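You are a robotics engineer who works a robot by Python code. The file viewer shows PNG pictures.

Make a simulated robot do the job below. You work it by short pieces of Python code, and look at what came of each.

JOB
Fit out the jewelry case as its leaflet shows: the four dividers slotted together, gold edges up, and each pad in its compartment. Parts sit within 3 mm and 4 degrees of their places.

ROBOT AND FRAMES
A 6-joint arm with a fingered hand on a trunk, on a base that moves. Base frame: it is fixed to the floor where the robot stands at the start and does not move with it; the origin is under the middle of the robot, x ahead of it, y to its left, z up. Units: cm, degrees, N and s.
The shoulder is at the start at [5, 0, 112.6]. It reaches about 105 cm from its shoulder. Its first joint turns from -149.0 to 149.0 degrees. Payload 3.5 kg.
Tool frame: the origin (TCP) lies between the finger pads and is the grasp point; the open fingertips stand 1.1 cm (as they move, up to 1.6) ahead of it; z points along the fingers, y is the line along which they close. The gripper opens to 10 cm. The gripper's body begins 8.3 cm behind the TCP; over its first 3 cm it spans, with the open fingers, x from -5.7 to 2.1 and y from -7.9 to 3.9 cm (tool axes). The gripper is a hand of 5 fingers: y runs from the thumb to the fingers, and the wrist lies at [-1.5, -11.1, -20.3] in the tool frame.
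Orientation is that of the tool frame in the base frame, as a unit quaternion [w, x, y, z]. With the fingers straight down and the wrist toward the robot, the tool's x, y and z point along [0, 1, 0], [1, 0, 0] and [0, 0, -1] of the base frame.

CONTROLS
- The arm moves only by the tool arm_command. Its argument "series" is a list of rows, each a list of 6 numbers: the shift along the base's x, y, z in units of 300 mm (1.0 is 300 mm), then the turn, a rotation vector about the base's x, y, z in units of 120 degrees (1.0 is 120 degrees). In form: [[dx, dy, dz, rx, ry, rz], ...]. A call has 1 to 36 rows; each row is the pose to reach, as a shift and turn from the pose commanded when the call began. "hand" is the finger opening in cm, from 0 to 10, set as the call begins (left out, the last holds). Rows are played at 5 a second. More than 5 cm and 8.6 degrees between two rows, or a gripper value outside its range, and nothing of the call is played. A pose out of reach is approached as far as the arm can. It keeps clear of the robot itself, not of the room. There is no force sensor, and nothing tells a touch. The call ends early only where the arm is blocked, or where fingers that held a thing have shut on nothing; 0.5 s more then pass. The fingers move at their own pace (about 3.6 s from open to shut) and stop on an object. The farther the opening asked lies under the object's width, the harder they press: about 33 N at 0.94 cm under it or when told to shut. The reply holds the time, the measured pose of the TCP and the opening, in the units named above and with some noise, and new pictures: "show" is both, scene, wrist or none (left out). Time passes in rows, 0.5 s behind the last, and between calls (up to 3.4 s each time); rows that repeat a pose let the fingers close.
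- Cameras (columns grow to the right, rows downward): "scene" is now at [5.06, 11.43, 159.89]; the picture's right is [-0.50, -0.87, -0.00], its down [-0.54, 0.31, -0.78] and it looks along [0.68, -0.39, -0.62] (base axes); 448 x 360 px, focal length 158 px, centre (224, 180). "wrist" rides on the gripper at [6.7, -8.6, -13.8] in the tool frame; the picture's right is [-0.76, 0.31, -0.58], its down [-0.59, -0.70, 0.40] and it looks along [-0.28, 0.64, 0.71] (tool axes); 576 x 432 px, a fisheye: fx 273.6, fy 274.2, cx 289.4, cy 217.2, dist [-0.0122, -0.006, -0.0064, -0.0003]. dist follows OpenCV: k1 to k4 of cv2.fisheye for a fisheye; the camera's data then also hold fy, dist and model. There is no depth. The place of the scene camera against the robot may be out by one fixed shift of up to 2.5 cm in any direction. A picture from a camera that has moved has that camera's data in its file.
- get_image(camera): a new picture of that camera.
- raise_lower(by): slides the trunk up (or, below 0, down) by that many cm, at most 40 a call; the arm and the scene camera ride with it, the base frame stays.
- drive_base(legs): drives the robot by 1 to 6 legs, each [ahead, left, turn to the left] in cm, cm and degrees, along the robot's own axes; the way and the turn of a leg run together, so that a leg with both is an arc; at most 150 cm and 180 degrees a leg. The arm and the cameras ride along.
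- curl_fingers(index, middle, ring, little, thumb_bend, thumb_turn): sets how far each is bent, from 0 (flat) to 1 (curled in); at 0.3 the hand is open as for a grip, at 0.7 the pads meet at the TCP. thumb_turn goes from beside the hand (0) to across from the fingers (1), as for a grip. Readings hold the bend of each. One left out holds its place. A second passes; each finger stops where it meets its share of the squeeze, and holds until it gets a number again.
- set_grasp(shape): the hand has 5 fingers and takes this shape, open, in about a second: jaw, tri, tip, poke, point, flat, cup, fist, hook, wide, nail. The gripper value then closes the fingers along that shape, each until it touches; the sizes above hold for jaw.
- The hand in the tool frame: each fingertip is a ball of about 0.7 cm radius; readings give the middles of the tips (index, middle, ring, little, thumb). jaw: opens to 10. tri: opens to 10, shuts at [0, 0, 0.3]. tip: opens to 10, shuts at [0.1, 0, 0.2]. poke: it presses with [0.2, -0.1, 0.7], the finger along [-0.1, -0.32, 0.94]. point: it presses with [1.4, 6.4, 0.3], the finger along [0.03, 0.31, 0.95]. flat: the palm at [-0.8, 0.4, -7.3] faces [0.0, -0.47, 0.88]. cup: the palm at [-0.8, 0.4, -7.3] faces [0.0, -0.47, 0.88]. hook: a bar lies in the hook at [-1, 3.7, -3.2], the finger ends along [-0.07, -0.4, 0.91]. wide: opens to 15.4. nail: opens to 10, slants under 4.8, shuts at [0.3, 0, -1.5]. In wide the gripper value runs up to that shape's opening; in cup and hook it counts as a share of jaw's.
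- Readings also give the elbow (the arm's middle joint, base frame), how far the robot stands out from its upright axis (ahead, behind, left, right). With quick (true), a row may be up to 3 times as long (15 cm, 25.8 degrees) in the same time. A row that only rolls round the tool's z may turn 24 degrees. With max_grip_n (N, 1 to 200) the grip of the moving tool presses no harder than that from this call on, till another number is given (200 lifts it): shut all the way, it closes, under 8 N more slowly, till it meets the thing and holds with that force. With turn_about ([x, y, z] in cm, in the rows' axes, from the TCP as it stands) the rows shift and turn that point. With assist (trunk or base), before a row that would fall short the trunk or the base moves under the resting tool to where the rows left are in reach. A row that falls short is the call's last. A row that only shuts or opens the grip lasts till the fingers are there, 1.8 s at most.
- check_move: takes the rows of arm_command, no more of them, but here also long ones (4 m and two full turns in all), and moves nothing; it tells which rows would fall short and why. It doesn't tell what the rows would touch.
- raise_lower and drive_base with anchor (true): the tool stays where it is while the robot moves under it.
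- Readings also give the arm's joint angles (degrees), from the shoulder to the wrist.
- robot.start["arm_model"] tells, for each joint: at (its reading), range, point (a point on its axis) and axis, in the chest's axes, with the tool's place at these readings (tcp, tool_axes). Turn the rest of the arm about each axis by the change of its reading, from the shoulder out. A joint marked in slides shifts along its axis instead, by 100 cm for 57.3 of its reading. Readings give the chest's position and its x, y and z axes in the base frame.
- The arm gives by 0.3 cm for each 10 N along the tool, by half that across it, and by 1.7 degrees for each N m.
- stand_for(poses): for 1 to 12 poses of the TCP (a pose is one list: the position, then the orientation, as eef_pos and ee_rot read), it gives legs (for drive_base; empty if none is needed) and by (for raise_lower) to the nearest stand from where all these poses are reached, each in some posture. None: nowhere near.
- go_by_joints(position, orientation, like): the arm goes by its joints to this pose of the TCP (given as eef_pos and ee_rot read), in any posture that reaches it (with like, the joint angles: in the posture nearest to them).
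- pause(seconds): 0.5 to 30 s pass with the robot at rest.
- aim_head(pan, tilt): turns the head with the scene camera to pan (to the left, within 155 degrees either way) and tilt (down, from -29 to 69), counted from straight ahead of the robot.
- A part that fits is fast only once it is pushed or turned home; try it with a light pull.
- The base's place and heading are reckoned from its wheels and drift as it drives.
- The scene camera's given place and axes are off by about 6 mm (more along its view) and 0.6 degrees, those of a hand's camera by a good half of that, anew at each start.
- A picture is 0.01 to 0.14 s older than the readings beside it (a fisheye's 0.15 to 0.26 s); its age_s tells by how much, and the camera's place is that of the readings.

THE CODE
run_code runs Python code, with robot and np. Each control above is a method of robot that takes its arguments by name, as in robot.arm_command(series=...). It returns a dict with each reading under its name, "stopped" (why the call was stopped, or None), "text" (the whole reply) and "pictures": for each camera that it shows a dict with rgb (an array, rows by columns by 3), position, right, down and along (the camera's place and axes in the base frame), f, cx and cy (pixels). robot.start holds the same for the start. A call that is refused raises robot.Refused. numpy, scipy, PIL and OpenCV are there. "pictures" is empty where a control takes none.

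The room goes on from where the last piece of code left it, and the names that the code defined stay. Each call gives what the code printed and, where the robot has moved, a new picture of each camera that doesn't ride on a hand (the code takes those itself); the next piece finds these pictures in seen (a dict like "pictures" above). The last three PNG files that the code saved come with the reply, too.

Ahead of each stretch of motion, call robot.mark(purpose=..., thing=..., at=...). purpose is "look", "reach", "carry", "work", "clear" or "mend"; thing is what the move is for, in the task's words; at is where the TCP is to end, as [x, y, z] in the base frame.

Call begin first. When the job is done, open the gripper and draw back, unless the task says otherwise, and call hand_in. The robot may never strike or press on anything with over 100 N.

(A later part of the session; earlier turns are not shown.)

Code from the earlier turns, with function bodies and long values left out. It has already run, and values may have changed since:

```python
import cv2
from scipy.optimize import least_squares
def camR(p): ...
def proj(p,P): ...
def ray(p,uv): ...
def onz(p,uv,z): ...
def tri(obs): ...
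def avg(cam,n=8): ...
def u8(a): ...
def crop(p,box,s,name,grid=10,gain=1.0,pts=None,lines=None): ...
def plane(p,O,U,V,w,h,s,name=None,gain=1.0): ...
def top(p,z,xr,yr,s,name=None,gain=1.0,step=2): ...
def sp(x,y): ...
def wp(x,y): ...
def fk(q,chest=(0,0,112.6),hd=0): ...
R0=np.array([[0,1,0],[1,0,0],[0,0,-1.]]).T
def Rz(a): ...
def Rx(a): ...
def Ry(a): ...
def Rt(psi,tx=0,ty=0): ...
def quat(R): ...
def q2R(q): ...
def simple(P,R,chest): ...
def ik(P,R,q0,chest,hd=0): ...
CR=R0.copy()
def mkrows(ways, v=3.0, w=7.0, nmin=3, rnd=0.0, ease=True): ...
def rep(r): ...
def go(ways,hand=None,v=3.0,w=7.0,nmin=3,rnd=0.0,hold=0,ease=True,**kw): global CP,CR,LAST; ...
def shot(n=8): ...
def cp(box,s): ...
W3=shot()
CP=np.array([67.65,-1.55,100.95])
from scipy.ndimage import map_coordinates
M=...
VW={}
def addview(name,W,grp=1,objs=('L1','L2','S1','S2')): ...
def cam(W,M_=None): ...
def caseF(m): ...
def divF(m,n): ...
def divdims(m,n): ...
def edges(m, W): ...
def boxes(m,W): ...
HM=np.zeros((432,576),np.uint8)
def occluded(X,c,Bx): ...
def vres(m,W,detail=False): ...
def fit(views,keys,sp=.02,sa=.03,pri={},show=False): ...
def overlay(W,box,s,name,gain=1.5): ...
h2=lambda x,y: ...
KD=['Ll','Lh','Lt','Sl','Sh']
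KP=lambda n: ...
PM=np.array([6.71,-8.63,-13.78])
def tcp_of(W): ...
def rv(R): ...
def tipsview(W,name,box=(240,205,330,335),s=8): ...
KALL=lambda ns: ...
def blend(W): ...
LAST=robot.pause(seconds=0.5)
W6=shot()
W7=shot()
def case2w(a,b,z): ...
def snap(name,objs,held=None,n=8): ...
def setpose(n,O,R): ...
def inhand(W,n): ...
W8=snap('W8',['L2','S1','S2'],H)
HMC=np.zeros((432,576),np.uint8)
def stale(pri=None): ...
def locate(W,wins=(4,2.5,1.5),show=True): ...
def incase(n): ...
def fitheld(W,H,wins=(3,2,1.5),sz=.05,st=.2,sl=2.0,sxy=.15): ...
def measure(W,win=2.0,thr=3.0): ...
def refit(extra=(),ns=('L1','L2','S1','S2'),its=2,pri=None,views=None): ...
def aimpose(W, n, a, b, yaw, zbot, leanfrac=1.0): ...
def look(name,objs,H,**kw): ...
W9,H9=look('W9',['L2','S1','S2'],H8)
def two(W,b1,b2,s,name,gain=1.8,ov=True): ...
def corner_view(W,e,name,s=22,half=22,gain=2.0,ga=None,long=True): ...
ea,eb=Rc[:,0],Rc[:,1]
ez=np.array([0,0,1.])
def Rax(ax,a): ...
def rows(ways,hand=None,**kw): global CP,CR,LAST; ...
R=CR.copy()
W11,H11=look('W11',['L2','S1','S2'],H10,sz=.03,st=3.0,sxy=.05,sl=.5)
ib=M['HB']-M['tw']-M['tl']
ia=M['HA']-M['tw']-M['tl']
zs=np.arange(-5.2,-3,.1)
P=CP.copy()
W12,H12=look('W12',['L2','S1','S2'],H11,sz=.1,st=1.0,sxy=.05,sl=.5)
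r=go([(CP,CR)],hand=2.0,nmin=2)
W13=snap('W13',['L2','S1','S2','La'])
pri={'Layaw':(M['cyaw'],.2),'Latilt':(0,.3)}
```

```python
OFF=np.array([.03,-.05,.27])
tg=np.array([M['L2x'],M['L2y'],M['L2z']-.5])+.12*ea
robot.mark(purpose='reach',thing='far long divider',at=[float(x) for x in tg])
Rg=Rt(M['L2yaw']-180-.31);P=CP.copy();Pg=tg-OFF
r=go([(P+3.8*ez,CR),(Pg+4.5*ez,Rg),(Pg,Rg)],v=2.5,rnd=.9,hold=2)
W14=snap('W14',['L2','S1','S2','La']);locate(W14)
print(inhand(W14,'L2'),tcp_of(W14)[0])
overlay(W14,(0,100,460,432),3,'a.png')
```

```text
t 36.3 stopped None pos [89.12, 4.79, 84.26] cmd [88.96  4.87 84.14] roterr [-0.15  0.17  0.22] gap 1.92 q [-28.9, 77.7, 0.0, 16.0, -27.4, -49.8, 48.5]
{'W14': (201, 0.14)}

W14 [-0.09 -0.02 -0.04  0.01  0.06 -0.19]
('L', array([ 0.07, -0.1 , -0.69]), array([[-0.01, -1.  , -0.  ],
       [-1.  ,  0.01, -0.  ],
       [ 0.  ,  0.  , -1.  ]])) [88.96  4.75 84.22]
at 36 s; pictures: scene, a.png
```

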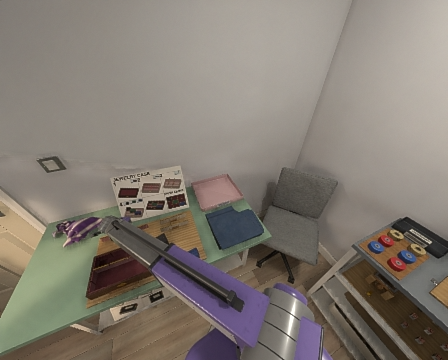

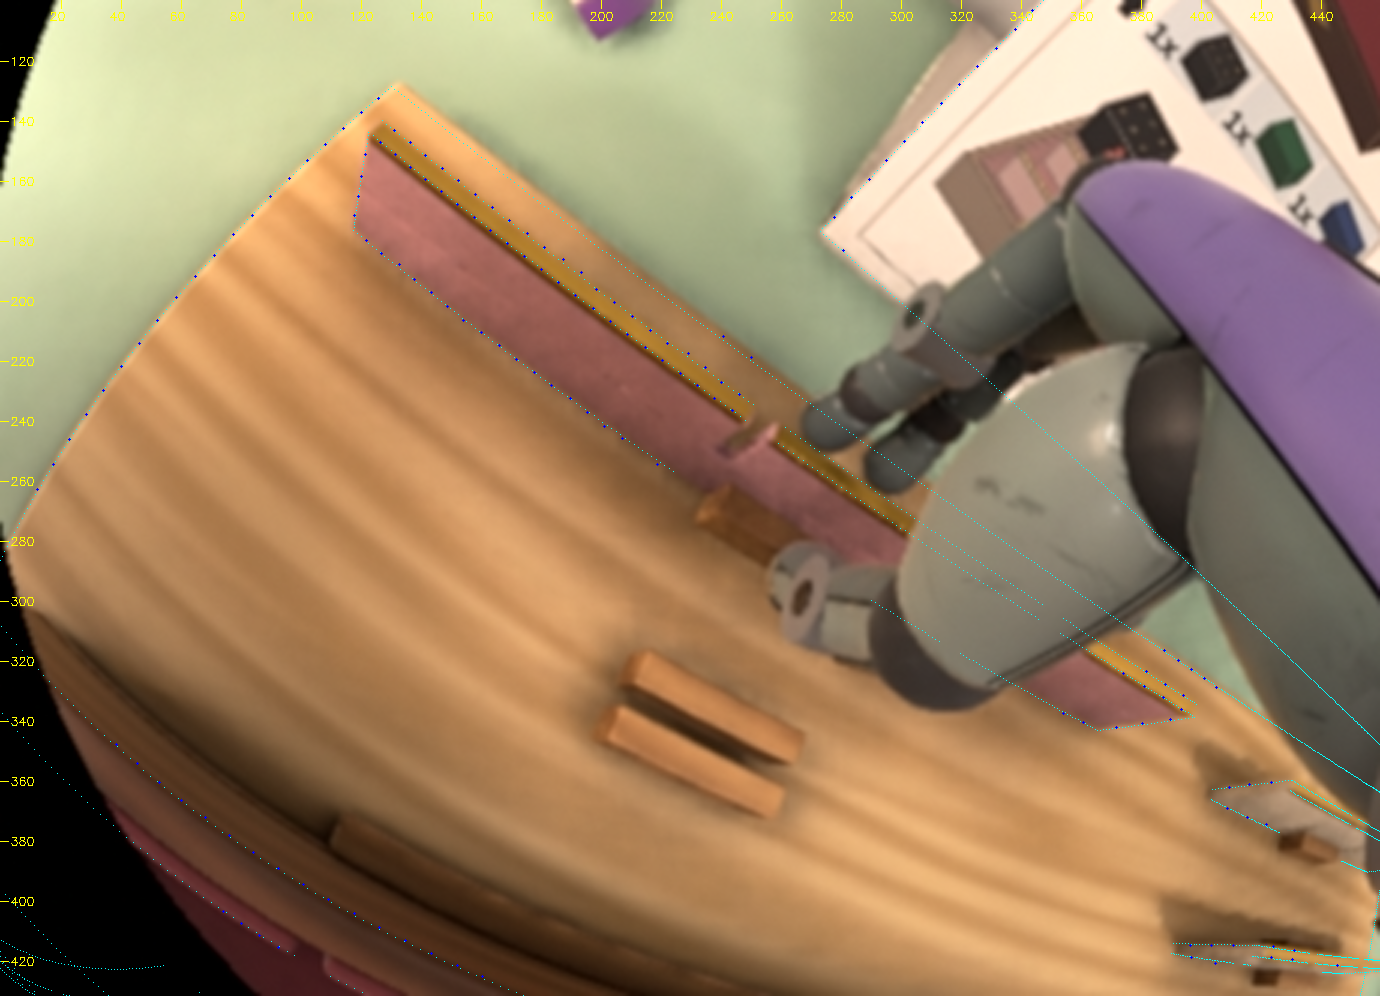

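```python
r=go([(CP,CR)],hand=0,nmin=3);print(r['fingertips'])
H=inhand(W14,'L2')
W15=snap('W15',['S1','S2','La'],H);W15['HM']=HMC;locate(W15);H15=fitheld(W15,H,sz=.03,st=.1)
Pt,Rtg=aimpose(W15,'Lw15',M['ga1'],0,0,.6);print(Pt,rv(Rtg@R0.T))
P=CP.copy();up=np.array([P[0],P[1],Pt[2]+1.0])
ways=[(up,CR),(up*.8+(Pt+ez)*.2+.5*ez,Rz(20)@CR),(up*.35+(Pt+ez)*.65+.5*ez,Rz(95)@CR),(Pt+.7*ez+.3*ea,Rz(-10)@Rtg),(Pt,Rtg)]
rr=mkrows(ways,v=2.5,w=7.5,rnd=.8);print(len(rr))
print(robot.check_move(series=rr)['text'])
ch=LAST['chest position'];q=np.array(LAST['joint angles'])
for Pw,Rw in ways+[(Pt-4.6*ez,Rtg)]: q=ik(Pw+OFF,Rw,q,ch,.3);print(q)
```

```text
t 38.5 stopped None pos [89.14, 4.8, 84.25] cmd [88.96  4.87 84.14] roterr [-0.15  0.17  0.38] gap 0.19 q [-28.9, 77.8, 0.0, 16.0, -27.4, -49.7, 48.5]
[[0.52, 0.51, 0.04], [-0.53, 0.46, 0.22], [-2.28, -1.98, -5.21], [-3.14, -1.74, -5.97], [-0.03, -0.79, 0.32]]
{'W15': (124, 0.1)}

W15 [-0.1   0.01 -0.07  0.03 -0.02 -0.25]
{'W15': (199, 0.15)}
Lw15x=88.87(0.03) Lw15y=5.01(0.05) Lw15z=84.88(0.03) Lw15yaw=172.61(0.11) Lw15lean=-0.26(0.47) Lw15tilt=-0.03(0.10)
W15 [-0.09  0.01 -0.07  0.02 -0.01 -0.25]
in hand [ 0.21 -0.15 -0.68] rot change [0.3  0.01 1.04] {'Lw15tn0': 0.76, 'Lw15tf0': -0.68, 'Lw15b0': -0.1, 'Lw15tn2': -0.47, 'Lw15tf2': 0.68, 'Lw15e1': -0.02, 'Lw15e-1': -0.63}
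[65.05  7.36 89.51] [  0.39  -0.07 174.52]
29
would fall short: row 29 (row 29: joint 5 at its end (1 is at the shoulder); short by 0.2 cm and 69.0 degrees; another posture of the arm reaches the last pose; with assist the robot looks for a place from which the rows are in reach)
fingertips at the last pose, as now bent (base frame): [[64.5, 6.8, 89.6], [64.6, 7.9, 89.4], [67.3, 9.4, 94.8], [67.2, 10.2, 95.6], [65.9, 7.2, 89.4]]
[-28.96  82.54   0.    15.42 -25.85 -54.07  45.97]
[-28.19  82.39   0.    12.46 -12.42 -47.04  20.78]
[-23.32  82.18   0.    11.41  35.75 -68.68 -74.02]
[ -30.16   82.21    0.     15.17   27.26 -108.   -131.54]
[ -31.56   81.78    0.     15.72   23.24 -111.24 -139.92]
[ -31.56   78.35    0.     16.17   22.76 -108.09 -141.34]
at 38 s; pictures: scene
```

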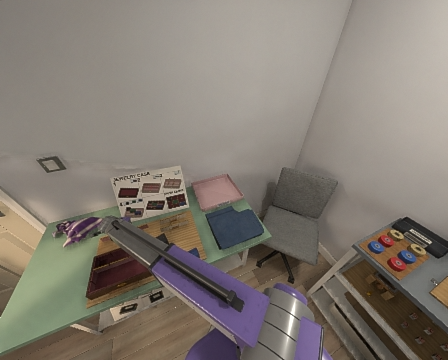

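```python
_mk=mkrows
def mkrows(*a,**k):
    rr=np.array(_mk(*a,**k))
    for i in range(1,len(rr)):
        v=rr[i,3:];n=np.linalg.norm(v)
        if n>1 and v@rr[i-1,3:]<0: rr[i,3:]=-v/n*(3-n)
    return rr.tolist()
Rtg=Rz(-1.0)@Rtg
ways=[(up,CR),(up*.8+(Pt+ez)*.2+.5*ez,Rz(20)@CR),(up*.35+(Pt+ez)*.65+.5*ez,Rz(95)@CR),(Pt+.7*ez+.3*ea,Rz(-10)@Rtg),(Pt,Rtg)]
rr=mkrows(ways,v=2.5,w=7.5,rnd=.8);print(len(rr),rr[-1])
print(robot.check_move(series=rr)['text'])
overlay(W15,(100,120,420,360),4,'a.png');crop(W15,(230,200,340,320),8,'b.png',gain=1.5);crop(W7,(230,200,340,320),8,'c.png',gain=1.5)
```

```text
29 [-0.7971510629701138, 0.083142578285975, 0.1790033887562463, 0.0033156971609814216, -0.0007991886643753163, 1.5018382860943746]
every row is in reach
fingertips at the last pose, as now bent (base frame): [[64.5, 6.8, 89.6], [64.6, 7.9, 89.4], [67.3, 9.3, 94.8], [67.2, 10.2, 95.6], [65.9, 7.2, 89.4]]
at 38 s; pictures: scene, a.png, b.png, c.png
```

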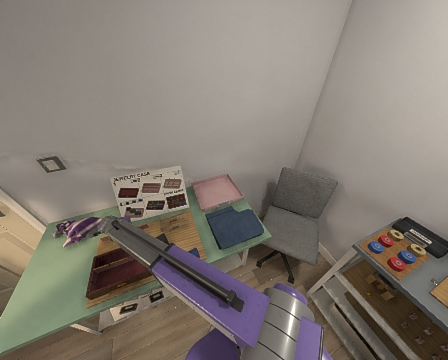

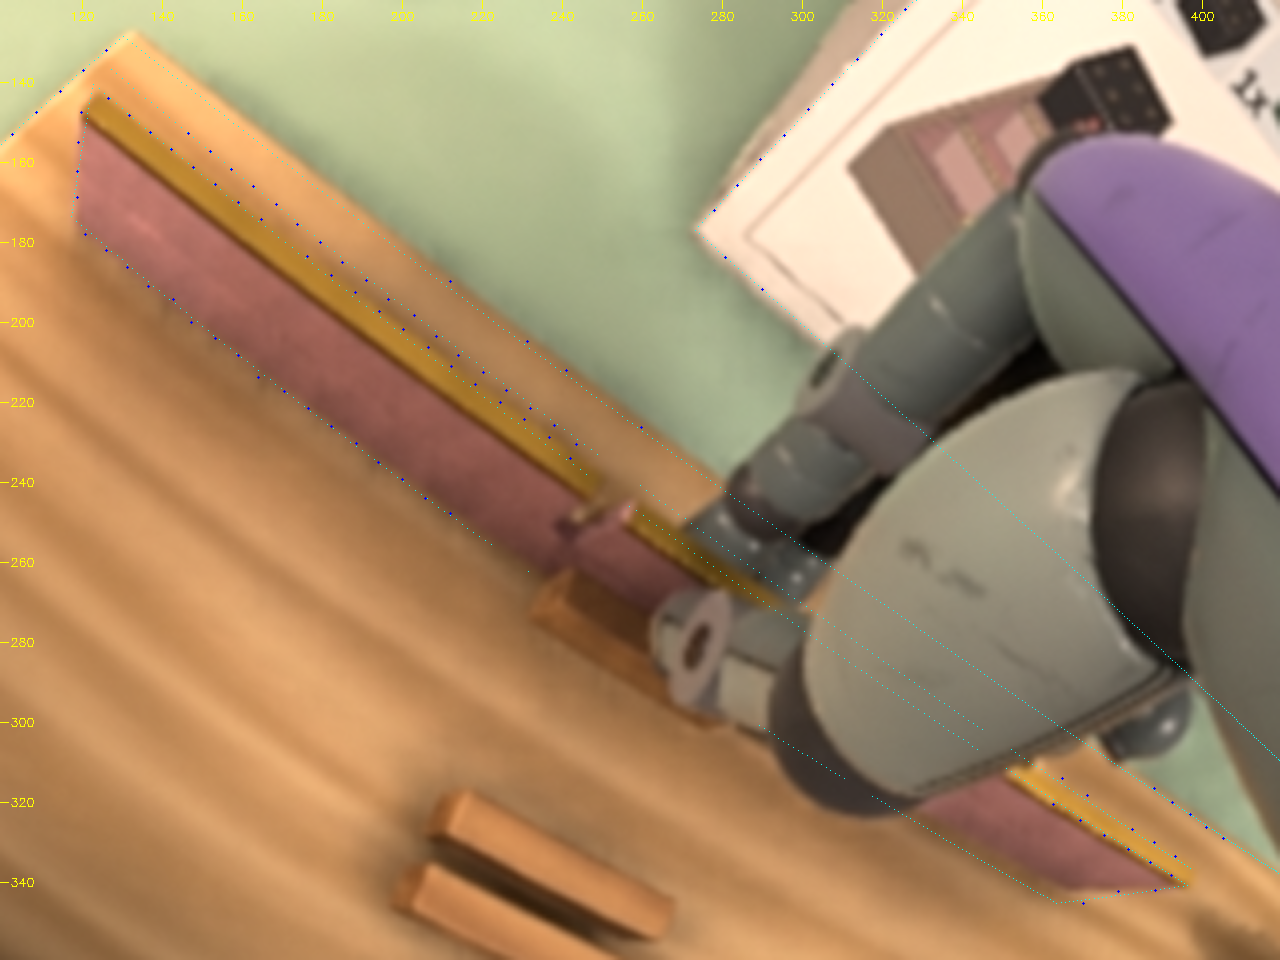

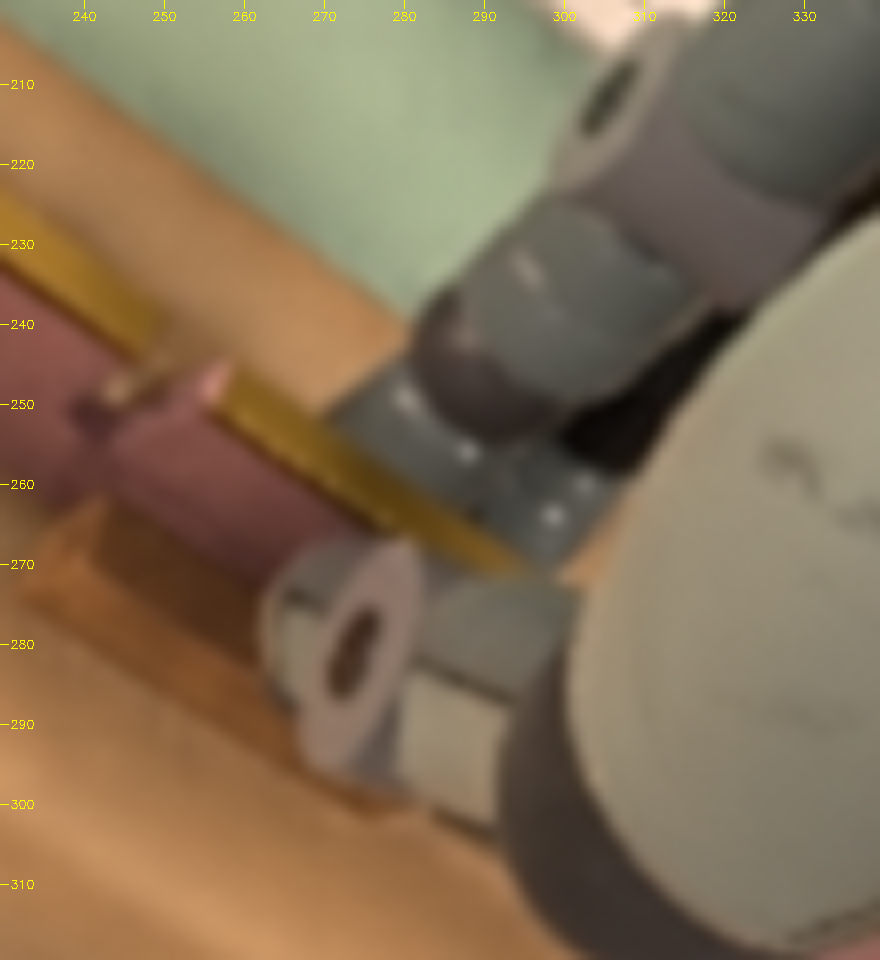

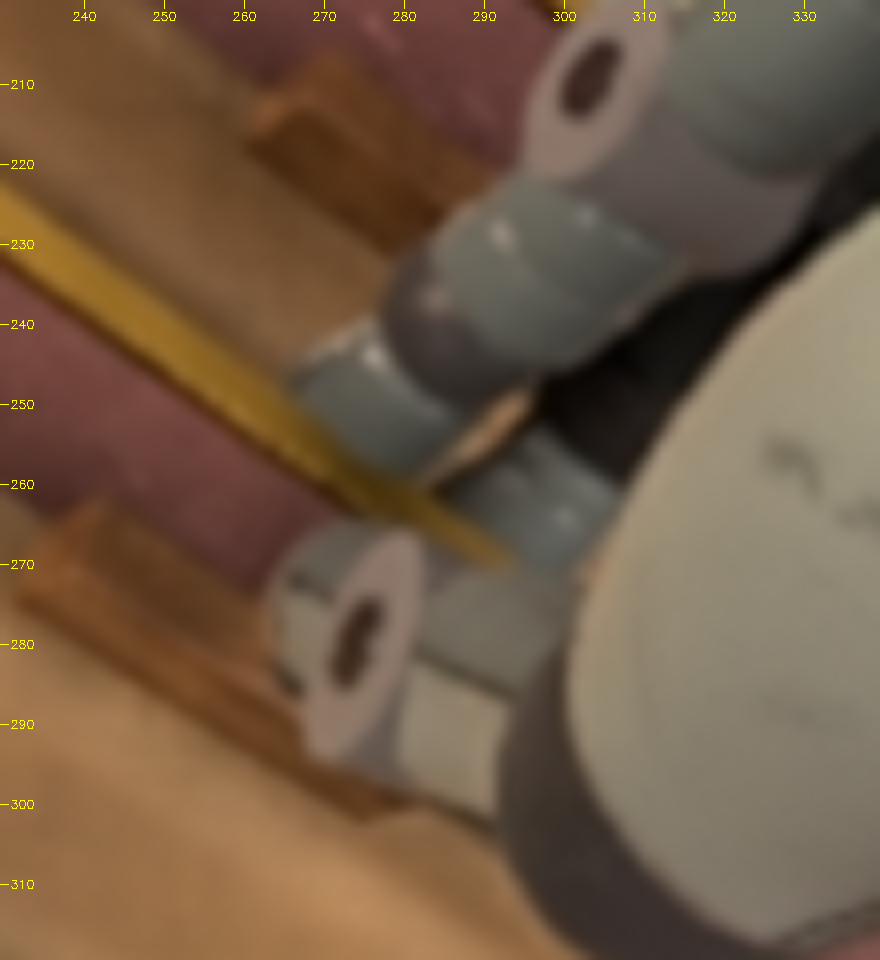

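```python
def search(W,H,dys=np.arange(-.4,.41,.05),leans=np.arange(-12,12.1,1.),yaws=np.arange(-3,3.1,.3)):
    # coarse search of the held pose by edge strength
    n=W['held'];p,R=tcp_of(W);q=cam(W);setpose(n,p+R@H[1],R@H[2]);Od,Rd=divF(M,n)
    E=edges(M,W);X=[];Dn=[]
    for k,(A_,B_,w) in E.items():
        if k.startswith(n) and k[len(n)]!='e':
            x=np.linspace(A_,B_,int(np.linalg.norm(B_-A_)*3)+2);X.append(x)
    X=np.vstack(X);uv=proj(q,X).astype(int);ok=(W.get('HM',HM)[np.clip(uv[:,1],0,431),np.clip(uv[:,0],0,575)]>0)&~occluded(X,q['position'],boxes(M,W));X=X[ok]
    d=proj(q,X+Rd[:,1]*.1)-proj(q,X);d/=np.linalg.norm(d,axis=1)[:,None];nn=np.c_[-d[:,1],d[:,0]]
    Xt=(X-p)@R;piv=np.array([0,H[1][1],.3]);best=[]
    for l in leans:
        for y in yaws:
            dR=Rz(y)@Rx(l);Y=(Xt-piv)@dR.T+piv
            uv=proj(q,p+(Y[None]+dys[:,None,None]*np.array([0,1,0]))@R.T)
            s=lambda a:cv2.remap(W['rgb'],a[...,0].astype(np.float32),a[...,1].astype(np.float32),cv2.INTER_LINEAR)
            sc=np.sqrt(np.linalg.norm(s(uv+.7*nn)-s(uv-.7*nn),axis=2)).mean(1);j=sc.argmax();best.append((sc[j],l,y,dys[j]))
    sc,l,y,dy=max(best);print('search',np.array([sc,l,y,dy]));dR=Rz(y)@Rx(l)
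    return (H[0],dR@(H[1]-piv)+piv+[0,dy,0],dR@H[2])
Hs=search(W15,H);H15=fitheld(W15,Hs,wins=(2,1.5),sz=.03,st=.1);print(H15)
Pt,Rtg=aimpose(W15,'Lw15',M['ga1'],0,0,.6);print(Pt,rv(Rtg@R0.T))
```

```text
search [ 4.13 -6.   -0.   -0.15]
{'W15': (202, 0.09)}
Lw15x=88.63(0.03) Lw15y=4.87(0.03) Lw15z=84.89(0.03) Lw15yaw=173.64(0.09) Lw15lean=5.20(0.39) Lw15tilt=0.02(0.10)
W15 [-0.1   0.01 -0.08  0.03 -0.04 -0.25]
in hand [ 0.03 -0.36 -0.7 ] rot change [ 0.87 -0.02  0.03] {'Lw15tn0': 0.01, 'Lw15tf0': -0.0, 'Lw15b0': -0.09, 'Lw15tn2': -0.02, 'Lw15tf2': 0.36, 'Lw15b2': 0.46, 'Lw15e1': -0.01, 'Lw15e-1': 0.02}
('L', array([ 0.03, -0.36, -0.7 ]), array([[-0.01, -1.  , -0.  ],
       [-1.  ,  0.01, -0.09],
       [ 0.09,  0.  , -1.  ]]))
[64.88  7.2  89.47] [ -7.87   0.44 173.32]
at 38 s; pictures: none, as the robot has not moved
```

```python
robot.mark(purpose='carry',thing='far long divider',at=[65.0,7.1,85.0])
Pt=Pt+.2*ez
P=CP.copy();up=np.array([P[0],P[1],Pt[2]+1.0])
ways=[(up,CR),(up*.8+(Pt+ez)*.2+.5*ez,Rz(20)@CR),(up*.35+(Pt+ez)*.65+.5*ez,Rz(95)@CR),(Pt+.7*ez+.3*ea,Rz(-10)@Rtg),(Pt,Rtg)]
c=robot.check_move(series=mkrows(ways,v=2.5,w=7.5,rnd=.8))['text'];print(c)
assert c.startswith('every')
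r=go(ways,v=2.5,w=7.5,rnd=.8,hold=2);print(r['fingertips'])
W16=snap('W16',['S1','S2','La'],H15);W16['HM']=HMC
overlay(W16,(0,0,460,432),3,'a.png')
```

```text
every row is in reach
fingertips at the last pose, as now bent (base frame): [[64.4, 6.7, 89.7], [64.5, 7.8, 89.5], [66.7, 9.2, 95.2], [66.5, 10.1, 96.0], [65.7, 7.0, 89.6]]
t 45.2 stopped None pos [64.87, 7.11, 89.84] cmd [64.88  7.2  89.67] roterr [-0.43  0.27 -0.01] gap 0.0 q [-32.5, 82.4, 0.0, 14.6, 20.3, -107.2, -138.9]
[[0.93, 0.43, 0.09], [-0.72, 0.57, 0.28], [-2.28, -1.89, -5.49], [-3.17, -1.74, -6.4], [-0.08, -0.76, 0.3]]
at 45 s; pictures: scene, a.png
```

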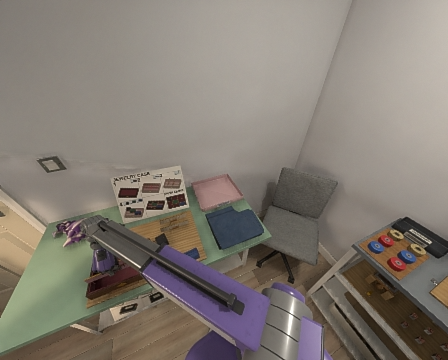

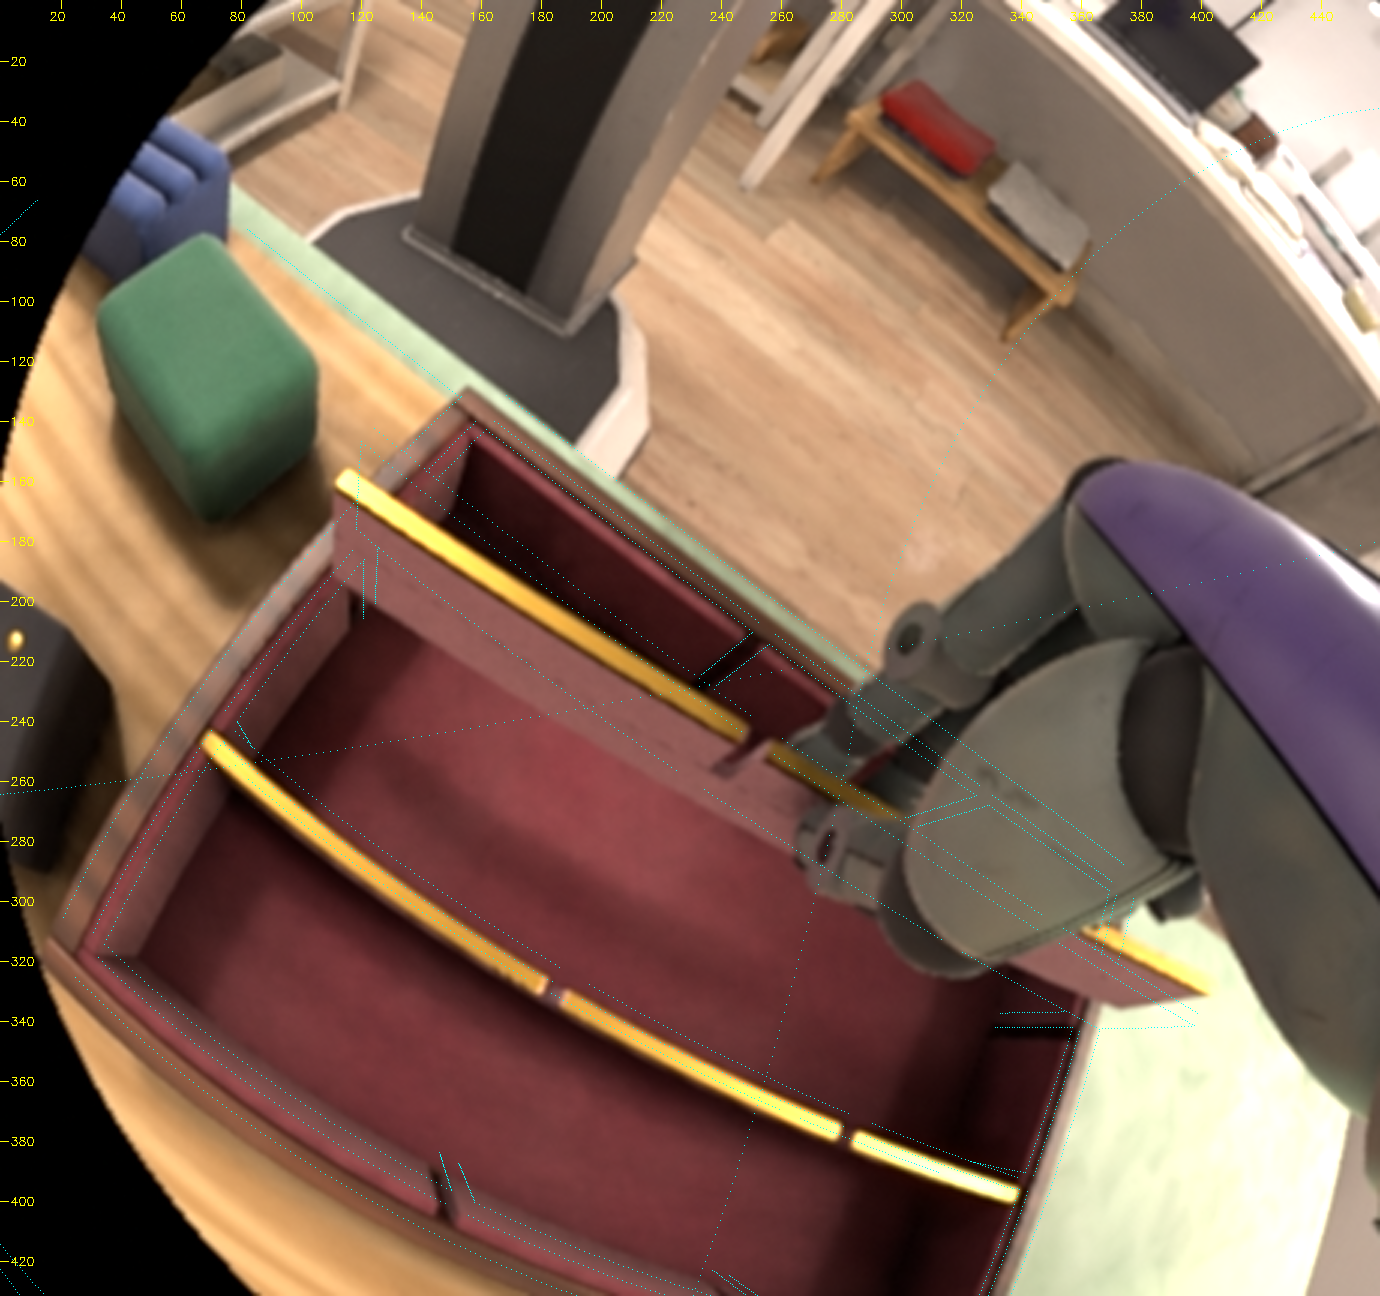

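```python
def coarse(W,rng=.5):
    v=W['name'];E=edges(M,W);q=cam(W);X=[];Dn=[];h=W.get('held','#')
    for k,(A_,B_,w) in E.items():
        if k.startswith(h) or k[:2] in('le','lo'): continue
        x=np.linspace(A_,B_,int(np.linalg.norm(B_-A_)*2)+2);X.append(x);Dn.append(np.tile((B_-A_)/np.linalg.norm(B_-A_),(len(x),1)))
    X=np.vstack(X);Dn=np.vstack(Dn);uv=proj(q,X).astype(int)
    ok=(W.get('HM',HM)[np.clip(uv[:,1],0,431),np.clip(uv[:,0],0,575)]>0)&~occluded(X,q['position'],boxes(M,W))&((X-q['position'])@q['along']>0);X=X[ok];Dn=Dn[ok]
    d=proj(q,X+Dn*.1)-proj(q,X);d/=np.linalg.norm(d,axis=1)[:,None];nn=np.c_[-d[:,1],d[:,0]]
    g=np.arange(-rng,rng+.01,.05);best=[]
    s=lambda a:cv2.remap(W['rgb'],a[...,0].astype(np.float32),a[...,1].astype(np.float32),cv2.INTER_LINEAR)
    for z in g:
        Dl=np.array([[x,y,z] for x in g for y in g]);uv=proj(q,X[None]-Dl[:,None]);sc=np.sqrt(np.linalg.norm(s(uv+.7*nn)-s(uv-.7*nn),axis=2)).mean(1);j=sc.argmax();best.append((sc[j],*Dl[j]))
    b=max(best)
    for i in range(3): M[f'{v}_{i}']+=float(b[i+1])
    print('coarse',np.array(b))
_occ=occluded
_meas2=measure
def measure(W,win=2.0,thr=3.0):
    _meas2(W,win,thr);q=cam(W);E=edges(M,W);o={}
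    for n,a in W['meas'].items():
        X=E[n][0]+a[:,:1]*(E[n][1]-E[n][0]);k=(X-q['position'])@q['along']>0
        if k.any(): o[n]=a[k]
    W['meas']=o
# first guess of the held divider from its corners
c3=lambda x,y:(x/3-.5,y/3-.5)
def cornerfit(W,obs,zc=None):
    n=W['held'];q=cam(W);hl,h,t,sl=divdims(M,n);x0=np.array([M[k] for k in KP(n)]);s=W['side'][n]
    def f(x):
        m=dict(M);m.update(zip(KP(n),x));O,R=divF(m,n)
        return np.r_[np.concatenate([proj(q,O+R@np.array([s*t*f_,e*hl,-h*b]))-np.array(uv) for (f_,e,b),uv in obs]),(x[2]-x0[2])*20]
    r=least_squares(f,x0);M.update(zip(KP(n),map(float,r.x)));print(r.x,r.fun)
obs=[((1,-1,0),c3(335,487)),((-1,-1,0),c3(346,466)),((1,-1,1),c3(333,570)),((1,1,0),c3(1211,993)),((1,1,1),c3(1120,1009))]
cornerfit(W16,obs)
coarse(W16);locate(W16,wins=(2,1.5))
for v in ('W11','W15','W10','W12'): VW.pop(v,None)
refit(extra=KP('La')+['L2lean','L1lean'],its=3,pri={'Latilt':(0,.1)});incase('La')
cornerfit(W16,obs)
print(inhand(W14,'L2')[1],inhand(W6,'L1')[1])
```

```text
[65.21  7.07 90.53 -2.05 -2.34  1.47] [-0.43 -1.49  0.03  0.84  0.62  0.84  0.51  0.49 -0.77 -0.62  0.06]
coarse [ 6.06 -0.4   0.2  -0.  ]
{'W16': (245, 0.24)}

W16 [-0.23  0.13 -0.03  0.16  0.43  0.02]
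{'W0': (168, 0.2), 'W1': (349, 0.18), 'W2': (403, 0.17), 'W3': (387, 0.18), 'W4': (329, 0.15), 'W5': (325, 0.15), 'W6': (325, 0.14), 'W7': (258, 0.13), 'W8': (313, 0.12), 'W9': (312, 0.12), 'W13': (384, 0.14), 'W14': (207, 0.15), 'W16': (248, 0.17)}
m0=0.19(0.10) m1=0.11(0.07) m2=0.27(0.14) m3=-0.33(0.11) m4=0.04(0.08) m5=-0.11(0.11) o0x=-0.04(0.14) o0y=0.14(0.14) o0a=0.23(0.08) zb=80.99(0.19) byaw=-6.10(0.15) ba0=-11.48(0.05) ba1=24.39(0.08) bb0=-39.36(0.11) bb1=14.53(0.06) lf00=99.04(0.12) lf01=6.15(0.09) lf02=80.40(0.21) lf10=91.93(0.24) lf11=-35.21(0.16) lf12=80.36(0.29) lf20=106.86(0.19) lf21=-37.80(0.16) lf22=106.30(0.20) lf30=113.88(0.17) lf31=3.55(0.12) lf32=106.35(0.20) cx=68.73(0.04) cy=6.61(0.04) cyaw=-6.11(0.15) zr=85.85(0.18) HA=9.19(0.02) HB=13.16(0.03) tw=0.80(0.03) tl=0.37(0.03) dzl=0.13(0.02) ga1=-3.31(0.02) ga2=2.20(0.02) gb1=5.84(0.02) gb2=-2.57(0.03) gw=0.54(0.02) Ll=24.59(0.07) Lh=3.60(0.04) Lt=0.40(0.01) Sl=16.75(0.14) Sh=3.24(0.08) L1x=83.69(0.06) L1y=5.32(0.06) L1z=84.72(0.19) L1yaw=-6.14(0.15) L2x=89.15(0.07) L2y=4.75(0.06) L2z=84.71(0.19) L2yaw=173.75(0.16) S1x=79.78(0.09) S1y=-21.92(0.11) S1z=84.24(0.20) S1yaw=-5.82(0.27) S2x=85.53(0.12) S2y=-22.42(0.15) S2z=84.59(0.22) S2yaw=173.05(0.45) Lax=70.94(0.32) Lay=6.41(2.98) Laz=85.54(0.18) Layaw=-6.15(0.16) Lalean=-0.39(0.35) Latilt=-0.01(0.09) L2lean=-0.46(0.50) L1lean=0.78(0.39)
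W0 [ 0.    0.   -0.    0.01  0.01  0.01]
W1 [ 0.02  0.    0.06  0.07 -0.04 -0.04]
W2 [-0.03  0.02  0.08 -0.09  0.02  0.03]
W3 [ 0.01 -0.07 -0.01 -0.08 -0.    0.01]
W4 [-0.01  0.03 -0.24  0.03  0.02  0.03]
W5 [ 0.02 -0.01  0.19  0.    0.02 -0.01]
W6 [ 0.04  0.02  0.01 -0.01  0.   -0.  ]
W7 [ 0.    0.01 -0.05  0.02  0.03  0.01]
W8 [ 0.05  0.07  0.06  0.04 -0.05 -0.01]
W9 [-0.05  0.02 -0.03 -0.02 -0.06 -0.  ]
W13 [ 0.02 -0.04  0.02  0.03  0.    0.04]
W14 [-0.06 -0.03 -0.02  0.03  0.07 -0.1 ]
W16 [-0.01 -0.    0.01  0.03 -0.    0.02]
La bottom ends [ 2.25 12.33 -3.91] [  2.23 -12.25  -3.9 ] top ends [ 2.23 12.33 -0.31] [  2.21 -12.25  -0.3 ] | ga -3.31 2.2 gb 5.84 -2.57 walls 8.4 12.36
[65.1   7.35 90.53 -1.41 -1.92  0.23] [-0.28 -1.32  0.25  0.79  0.04  0.63  0.64  0.78 -0.58 -0.89 -0.1 ]
[ 0.01  0.15 -0.47] [-0.07  0.24 -0.19]
at 45 s; pictures: none, as the robot has not moved
```

```python
H=inhand(W16,'Lw16');print(H)
Hh=(H[0],H[1].copy(),H[2]);d=(Hh[1]-PM);Hh[1][:]=PM+d*(-.44-PM[2])/d[2]
for sz in (.05,.3):
    H16=fitheld(W16,Hh,sz=sz,st=3,sl=3,sxy=.3);incase('Lw16')
print(tcp_of(W16)[0],rv(H16[2]@inhand(W14,'L2')[2].T))
two(W16,(90,140,160,225),(335,290,415,375),9,'a.png',gain=1.3)
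```

```text
('L', array([-0.22, -0.18, -0.7 ]), array([[-0.09, -1.  ,  0.01],
       [-0.99,  0.09, -0.05],
       [ 0.05, -0.02, -1.  ]]))
{'W16': (327, 0.16)}
Lw16x=64.96(0.03) Lw16y=7.36(0.16) Lw16z=90.24(0.05) Lw16yaw=-2.00(0.24) Lw16lean=-3.99(0.28) Lw16tilt=1.47(0.55)
W16 [-0.   -0.01  0.01  0.06  0.01  0.03]
in hand [-0.22 -0.02 -0.43] rot change [ 1.97 -1.33  0.75] {'Lw16tn0': 0.1, 'Lw16tf0': -0.1, 'Lw16b0': -0.02, 'Lw16b1': 0.04, 'Lw16tn2': 0.05, 'Lw16tf2': -0.17, 'Lw16b2': -0.01, 'Lw16e1': -0.01, 'Lw16e-1': -0.67}
Lw16 bottom ends [-4.47 12.72  1.12] [ -2.7  -11.8    0.49] top ends [-4.71 12.61  4.71] [ -2.95 -11.91   4.08] | ga -3.31 2.2 gb 5.84 -2.57 walls 8.4 12.36
{'W16': (326, 0.15)}
Lw16x=64.90(0.06) Lw16y=7.58(0.14) Lw16z=90.10(0.11) Lw16yaw=-1.95(0.29) Lw16lean=-4.26(0.39) Lw16tilt=1.37(0.65)
W16 [-0.   -0.02  0.01  0.06  0.01  0.03]
in hand [-0.43  0.08 -0.3 ] rot change [ 2.25 -1.25  0.7 ] {'Lw16tn0': 0.05, 'Lw16tf0': -0.07, 'Lw16b0': -0.02, 'Lw16b1': 0.03, 'Lw16tn2': 0.04, 'Lw16tf2': -0.13, 'Lw16b2': -0.02, 'Lw16e1': -0.0, 'Lw16e-1': 0.29}
Lw16 bottom ends [-4.55 12.92  0.96] [ -2.76 -11.6    0.37] top ends [-4.81 12.81  4.55] [ -3.02 -11.7    3.96] | ga -3.31 2.2 gb 5.84 -2.57 walls 8.4 12.36
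[64.96  7.14 89.81] [-1.06 -2.15 -3.96]
at 45 s; pictures: a.png
```

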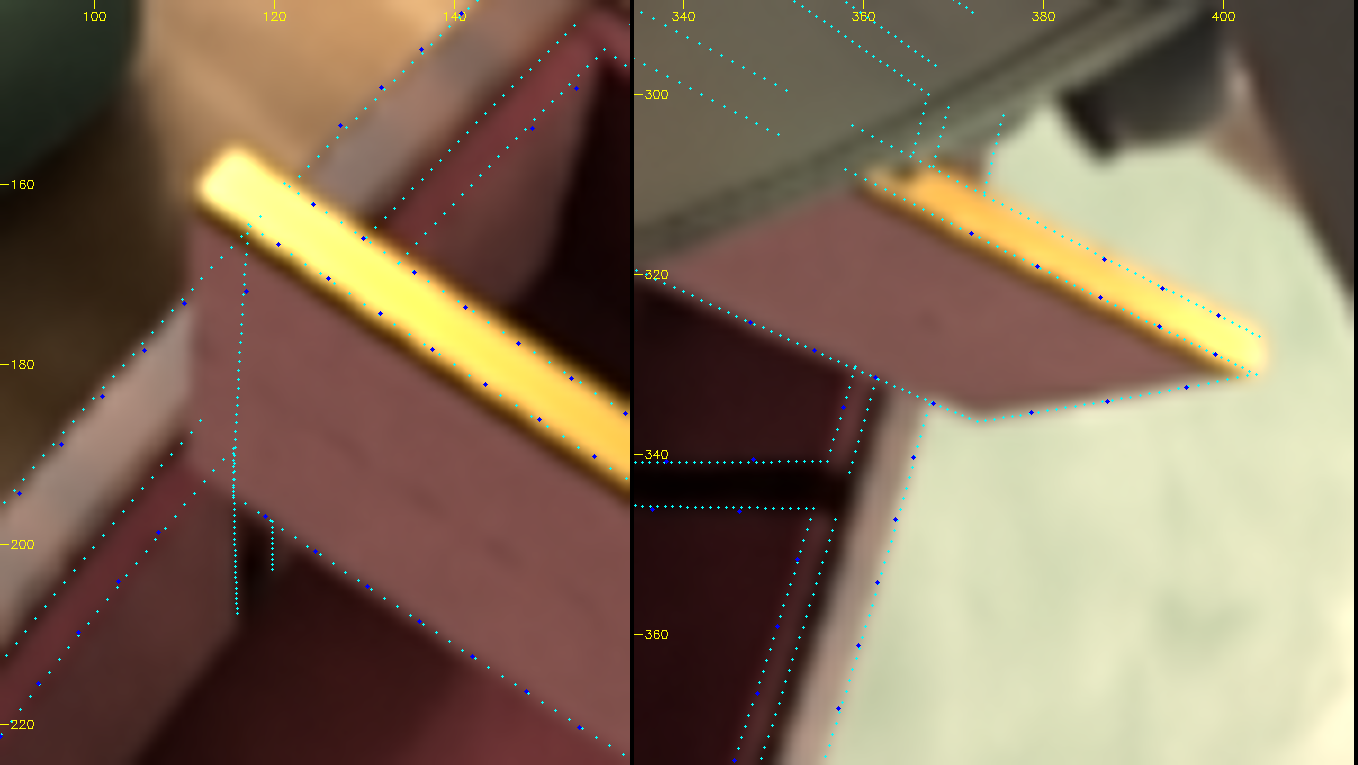

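```python
_edges=edges
M['sw']=.65
def edges(m,W):
    E=_edges(m,W)
    for n in W['objs']:
        O,R=divF(m,n);hl,h,t,sl=divdims(m,n)
        ys=[-hl,hl]+([s+k*m['sw']/2 for s in sl for k in(-1,1)] if n[0]=='L' else [])
        for i,y in enumerate(ys): E[f'{n}x{i}']=(O+R@[-.08,y,0],O+R@[.08,y,0],1.5)
    return E
_meas3=measure
def measure(W,win=2.0,thr=3.0):
    _meas3(W,win,thr);q=cam(W);E=edges(M,W);Bx=boxes(M,W);offs=np.arange(-win-1,win+1.01,.25);hm=W.get('HM',HM)
    for n,(A_,B_,w) in E.items():
        if n[-2]!='x': continue
        X=np.linspace(A_,B_,5);uv=proj(q,X)
        if (uv<0).any() or (uv[:,0]>575).any() or (uv[:,1]>431).any() or (X[0]-q['position'])@q['along']<0: continue
        if not hm[uv[:,1].astype(int),uv[:,0].astype(int)].all() or occluded(X,q['position'],Bx).any() or np.linalg.norm(X[0]-q['position'])>30: continue
        ax=divF(M,n[:-2])[1][:,1];dl=proj(q,X[2]+ax*.1)-uv[2];dl/=np.linalg.norm(dl)
        d=uv[-1]-uv[0];d/=np.linalg.norm(d);nn=np.array([-d[1],d[0]])
        S=uv[None]+offs[:,None,None]*dl
        pr=np.maximum(cv2.remap(W['lin'],S[...,0].astype(np.float32),S[...,1].astype(np.float32),cv2.INTER_CUBIC).mean(1),0)
        yl=pr[:,1]-pr[:,2];g=np.abs(yl[4:]-yl[:-4]);o=offs[2:-2];j=2+int(np.argmax(g[2:-2]))
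        if g[j]<.012 or g[j]<g[j-2:j+3].max(): continue
        c2=np.polyfit(o[j-2:j+3]-o[j],g[j-2:j+3],2);dd=o[j]+np.clip(-c2[1]/(2*c2[0]),-.25,.25)
        W['meas'][n]=np.array([[.5,*(uv[2]+dd*dl),*nn,w]])
KD.append('sw')
refit(extra=KP('La')+['L2lean','L1lean'],its=2,pri={'Latilt':(0,.1)});incase('La')
for W in (W6,W13,W14,W16): print({k:v[1] for k,v in vres(M,W,True).items() if k[-2]=='x'})
M['Lw16z']=90.4;cornerfit(W16,obs);H=inhand(W16,'Lw16')
H16=fitheld(W16,H,sz=.3,st=3,sl=3,sxy=.3);incase('Lw16')
two(W16,(90,140,160,225),(335,290,415,375),9,'a.png',gain=1.3)
h=fitheld(W9,inhand(W9,'Lw9')[:1]+(np.array([0,0,-.15]),inhand(W9,'Lw9')[2]),sz=.3,st=3,sl=3,sxy=.3);incase('Lw9')
```

```text
{'W0': (168, 0.21), 'W1': (347, 0.17), 'W2': (404, 0.17), 'W3': (399, 0.18), 'W4': (332, 0.15), 'W5': (329, 0.15), 'W6': (328, 0.14), 'W7': (259, 0.13), 'W8': (314, 0.13), 'W9': (312, 0.12), 'W13': (384, 0.13), 'W14': (213, 0.14), 'W16': (253, 0.18)}
m0=0.19(0.10) m1=0.11(0.07) m2=0.26(0.14) m3=-0.33(0.11) m4=0.06(0.08) m5=-0.11(0.11) o0x=-0.04(0.14) o0y=0.15(0.14) o0a=0.24(0.08) zb=81.00(0.19) byaw=-6.10(0.15) ba0=-11.48(0.05) ba1=24.43(0.08) bb0=-39.37(0.11) bb1=14.53(0.06) lf00=99.04(0.12) lf01=6.15(0.09) lf02=80.42(0.21) lf10=91.93(0.24) lf11=-35.21(0.16) lf12=80.40(0.29) lf20=106.85(0.19) lf21=-37.79(0.16) lf22=106.33(0.20) lf30=113.89(0.17) lf31=3.54(0.12) lf32=106.37(0.20) cx=68.73(0.04) cy=6.61(0.04) cyaw=-6.12(0.15) zr=85.86(0.18) HA=9.19(0.02) HB=13.16(0.03) tw=0.80(0.03) tl=0.37(0.03) dzl=0.13(0.02) ga1=-3.31(0.01) ga2=2.20(0.02) gb1=5.82(0.02) gb2=-2.58(0.02) gw=0.55(0.02) Ll=24.60(0.07) Lh=3.60(0.03) Lt=0.40(0.01) Sl=16.74(0.14) Sh=3.24(0.08) sw=0.55(0.02) L1x=83.69(0.06) L1y=5.30(0.05) L1z=84.74(0.19) L1yaw=-6.12(0.15) L2x=89.15(0.07) L2y=4.74(0.06) L2z=84.72(0.19) L2yaw=173.75(0.16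) S1x=79.78(0.09) S1y=-21.92(0.11) S1z=84.26(0.20) S1yaw=-5.80(0.27) S2x=85.53(0.12) S2y=-22.42(0.15) S2z=84.61(0.22) S2yaw=173.08(0.45) Lax=70.93(0.04) Lay=6.34(0.04) Laz=85.55(0.18) Layaw=-6.15(0.16) Lalean=-0.36(0.34) Latilt=-0.01(0.09) L2lean=-0.44(0.47) L1lean=0.70(0.37)
W0 [ 0.    0.   -0.    0.01  0.01  0.02]
W1 [ 0.02  0.    0.06  0.06 -0.04 -0.03]
W2 [-0.03  0.01  0.08 -0.08  0.02  0.02]
W3 [ 0.01 -0.07 -0.01 -0.08 -0.01  0.01]
W4 [-0.01  0.02 -0.24  0.03  0.02  0.04]
W5 [ 0.02 -0.01  0.19 -0.    0.02 -0.01]
W6 [ 0.04  0.03  0.01 -0.02 -0.   -0.01]
W7 [ 0.    0.01 -0.05  0.02  0.02  0.01]
W8 [ 0.05  0.07  0.06  0.04 -0.05 -0.01]
W9 [-0.05  0.02 -0.03 -0.02 -0.05 -0.  ]
W13 [ 0.02 -0.04  0.02  0.04  0.01  0.04]
W14 [-0.06 -0.03 -0.02  0.03  0.07 -0.11]
W16 [-0.01 -0.    0.01  0.03 -0.    0.03]
La bottom ends [ 2.25 12.27 -3.91] [  2.23 -12.33  -3.9 ] top ends [ 2.23 12.27 -0.31] [  2.21 -12.33  -0.3 ] | ga -3.31 2.2 gb 5.82 -2.58 walls 8.39 12.36
{'L1x1': 1.24, 'L1x4': -0.31, 'L1x5': -0.39, 'L2x0': 0.18}
{'Lax4': 0.07, 'Lax5': -0.08}
{'L2x0': 0.1}
{'Lax2': 0.12, 'Lax3': -0.21, 'Lax4': -0.53, 'Lax5': 0.22}
[65.03  7.22 90.4  -1.82 -2.35  1.17] [-0.35 -1.42  0.11  0.87  0.37  0.69  0.45  0.54 -0.58 -0.65  0.01]
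{'W16': (338, 0.16)}
Lw16x=64.99(0.02) Lw16y=7.16(0.03) Lw16z=90.33(0.04) Lw16yaw=-2.13(0.09) Lw16lean=-3.90(0.25) Lw16tilt=1.76(0.20)
W16 [-0.01 -0.01  0.01  0.05  0.    0.03]
in hand [-0.02 -0.08 -0.51] rot change [ 1.51 -0.65  0.41] {'Lw16tn0': 0.1, 'Lw16tf0': -0.09, 'Lw16b0': -0.01, 'Lw16b1': 0.01, 'Lw16tn2': 0.02, 'Lw16tf2': -0.2, 'Lw16b2': 0.07, 'Lw16e1': 0.01, 'Lw16e-1': -0.25, 'Lw16x0': 0.61, 'Lw16x1': -0.02, 'Lw16x2': -0.0}
Lw16 bottom ends [-4.4  12.54  1.26] [ -2.69 -11.99   0.5 ] top ends [-4.63 12.41  4.84] [ -2.92 -12.11   4.09] | ga -3.31 2.2 gb 5.82 -2.58 walls 8.39 12.36
{'W9': (402, 0.1)}
Lw9x=70.84(0.03) Lw9y=6.32(0.02) Lw9z=89.73(0.04) Lw9yaw=-5.74(0.11) Lw9lean=-0.12(0.23) Lw9tilt=0.34(0.19)
W9 [-0.05  0.02 -0.04 -0.03 -0.07 -0.  ]
in hand [-0.03 -0.02 -0.25] rot change [ 0.06  0.45 -0.34] {'Lw9tn0': -0.05, 'Lw9tf0': 0.01, 'Lw9b0': -0.03, 'Lw9tn1': -0.01, 'Lw9tf1': -0.03, 'Lw9b1': -0.01, 'Lw9tn2': -0.02, 'Lw9tf2': 0.04, 'Lw9b2': -0.01, 'Lw9e1': -0.13, 'Lw9e-1': 0.1, 'Lw9x0': 0.16, 'Lw9x4': 0.13, 'Lw9x5': -0.23}
Lw9 bottom ends [ 2.06 12.25  0.35] [  2.22 -12.34   0.2 ] top ends [ 2.05 12.23  3.95] [  2.21 -12.36   3.8 ] | ga -3.31 2.2 gb 5.82 -2.58 walls 8.39 12.36
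at 45 s; pictures: a.png
```

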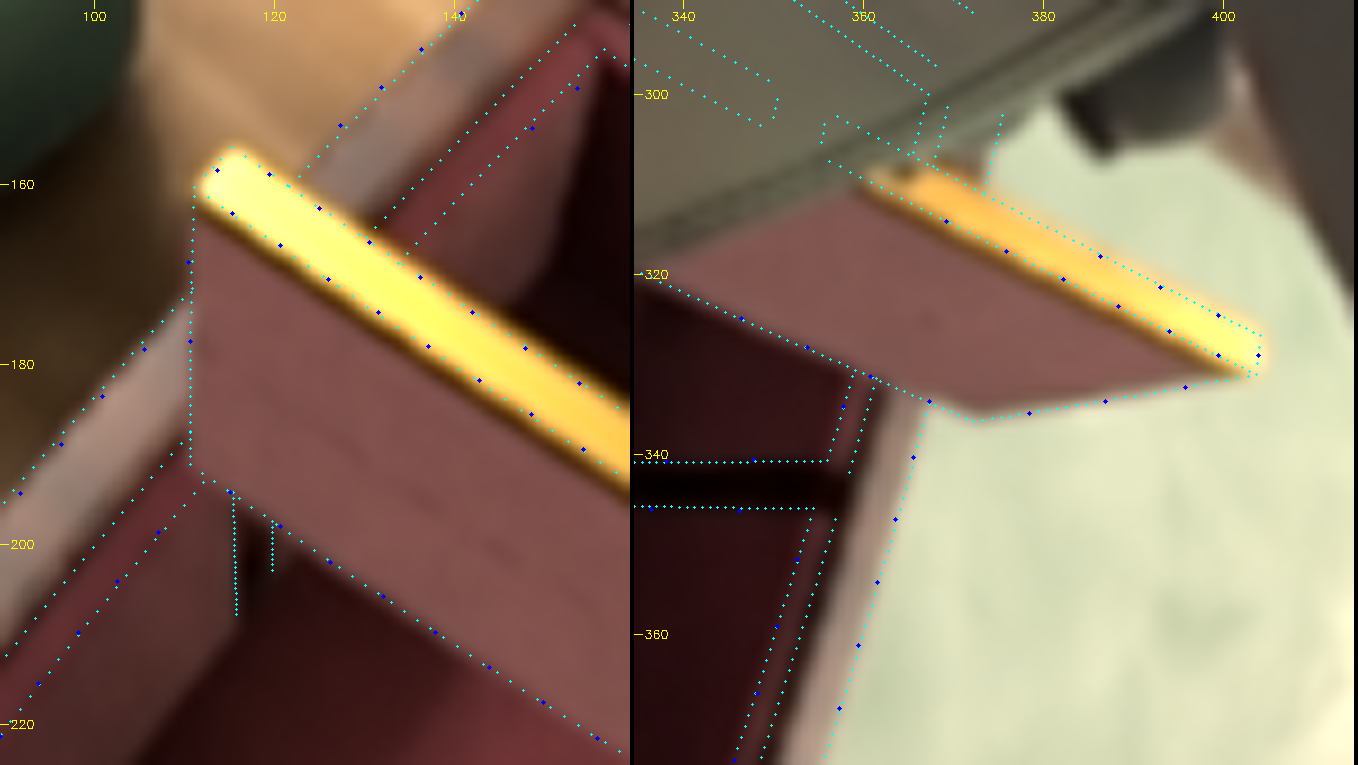

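```python
Rc=Rz(M['cyaw']);ea,eb=Rc[:,0],Rc[:,1]
P1,R1=aimpose(W16,'Lw16',M['ga1'],0,0,.25);print(P1-CP,rv(R1@CR.T))
c=robot.check_move(series=mkrows([(P1,R1),(P1-4.2*ez,R1)]))['text'];print(c);assert c.startswith('every')
r=go([(P1,R1)],nmin=4,hold=2)
W17,H17=look('W17',['S1','S2','La'],H16,sz=.1,st=1,sl=2,sxy=.15)
two(W17,(90,140,160,225),(335,290,415,375),9,'a.png',gain=1.3)
corner_view(W17,1,'b.png',s=16);corner_view(W17,-1,'c.png',s=16)
```

```text
[ 0.41 -0.21 -0.61] [-1.47  4.02 -3.93]
every row is in reach
fingertips at the last pose, as now bent (base frame): [[64.7, 6.1, 84.9], [64.9, 7.8, 84.7], [67.5, 9.1, 90.5], [67.4, 10.0, 91.2], [66.1, 6.9, 84.7]]
t 47.0 stopped None pos [65.31, 6.85, 89.2] cmd [65.3   7.   89.06] roterr [-0.17  0.21 -0.21] gap 0.0 q [-31.4, 81.6, 0.0, 15.5, 23.0, -109.2, -135.0]
{'W17': (296, 0.24)}
Lw17x=65.44(0.05) Lw17y=7.00(0.11) Lw17z=89.74(0.08) Lw17yaw=-7.33(0.34) Lw17lean=1.81(0.80) Lw17tilt=0.81(0.67)
W17 [-0.02  0.01  0.    0.02 -0.09  0.01]
in hand [-0.08 -0.08 -0.53] rot change [-2.03 -0.49  0.95] {'Lw17tn0': -0.37, 'Lw17tf0': -0.14, 'Lw17b0': -0.15, 'Lw17b1': 0.78, 'Lw17tn2': -0.02, 'Lw17tf2': 0.44, 'Lw17e1': -0.02, 'Lw17e-1': 0.17}
Lw17 bottom ends [-3.16 12.39  0.46] [ -3.68 -12.2    0.11] top ends [-3.05 12.34  4.06] [ -3.57 -12.25   3.71] | ga -3.31 2.2 gb 5.82 -2.58 walls 8.39 12.36
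tcp [65.36  6.92 89.22] tips [[0.72, 0.6, 0.21], [-0.94, 0.51, 0.27], [0.04, -0.81, 0.29]]
at 47 s; pictures: scene, a.png, b.png, c.png
```

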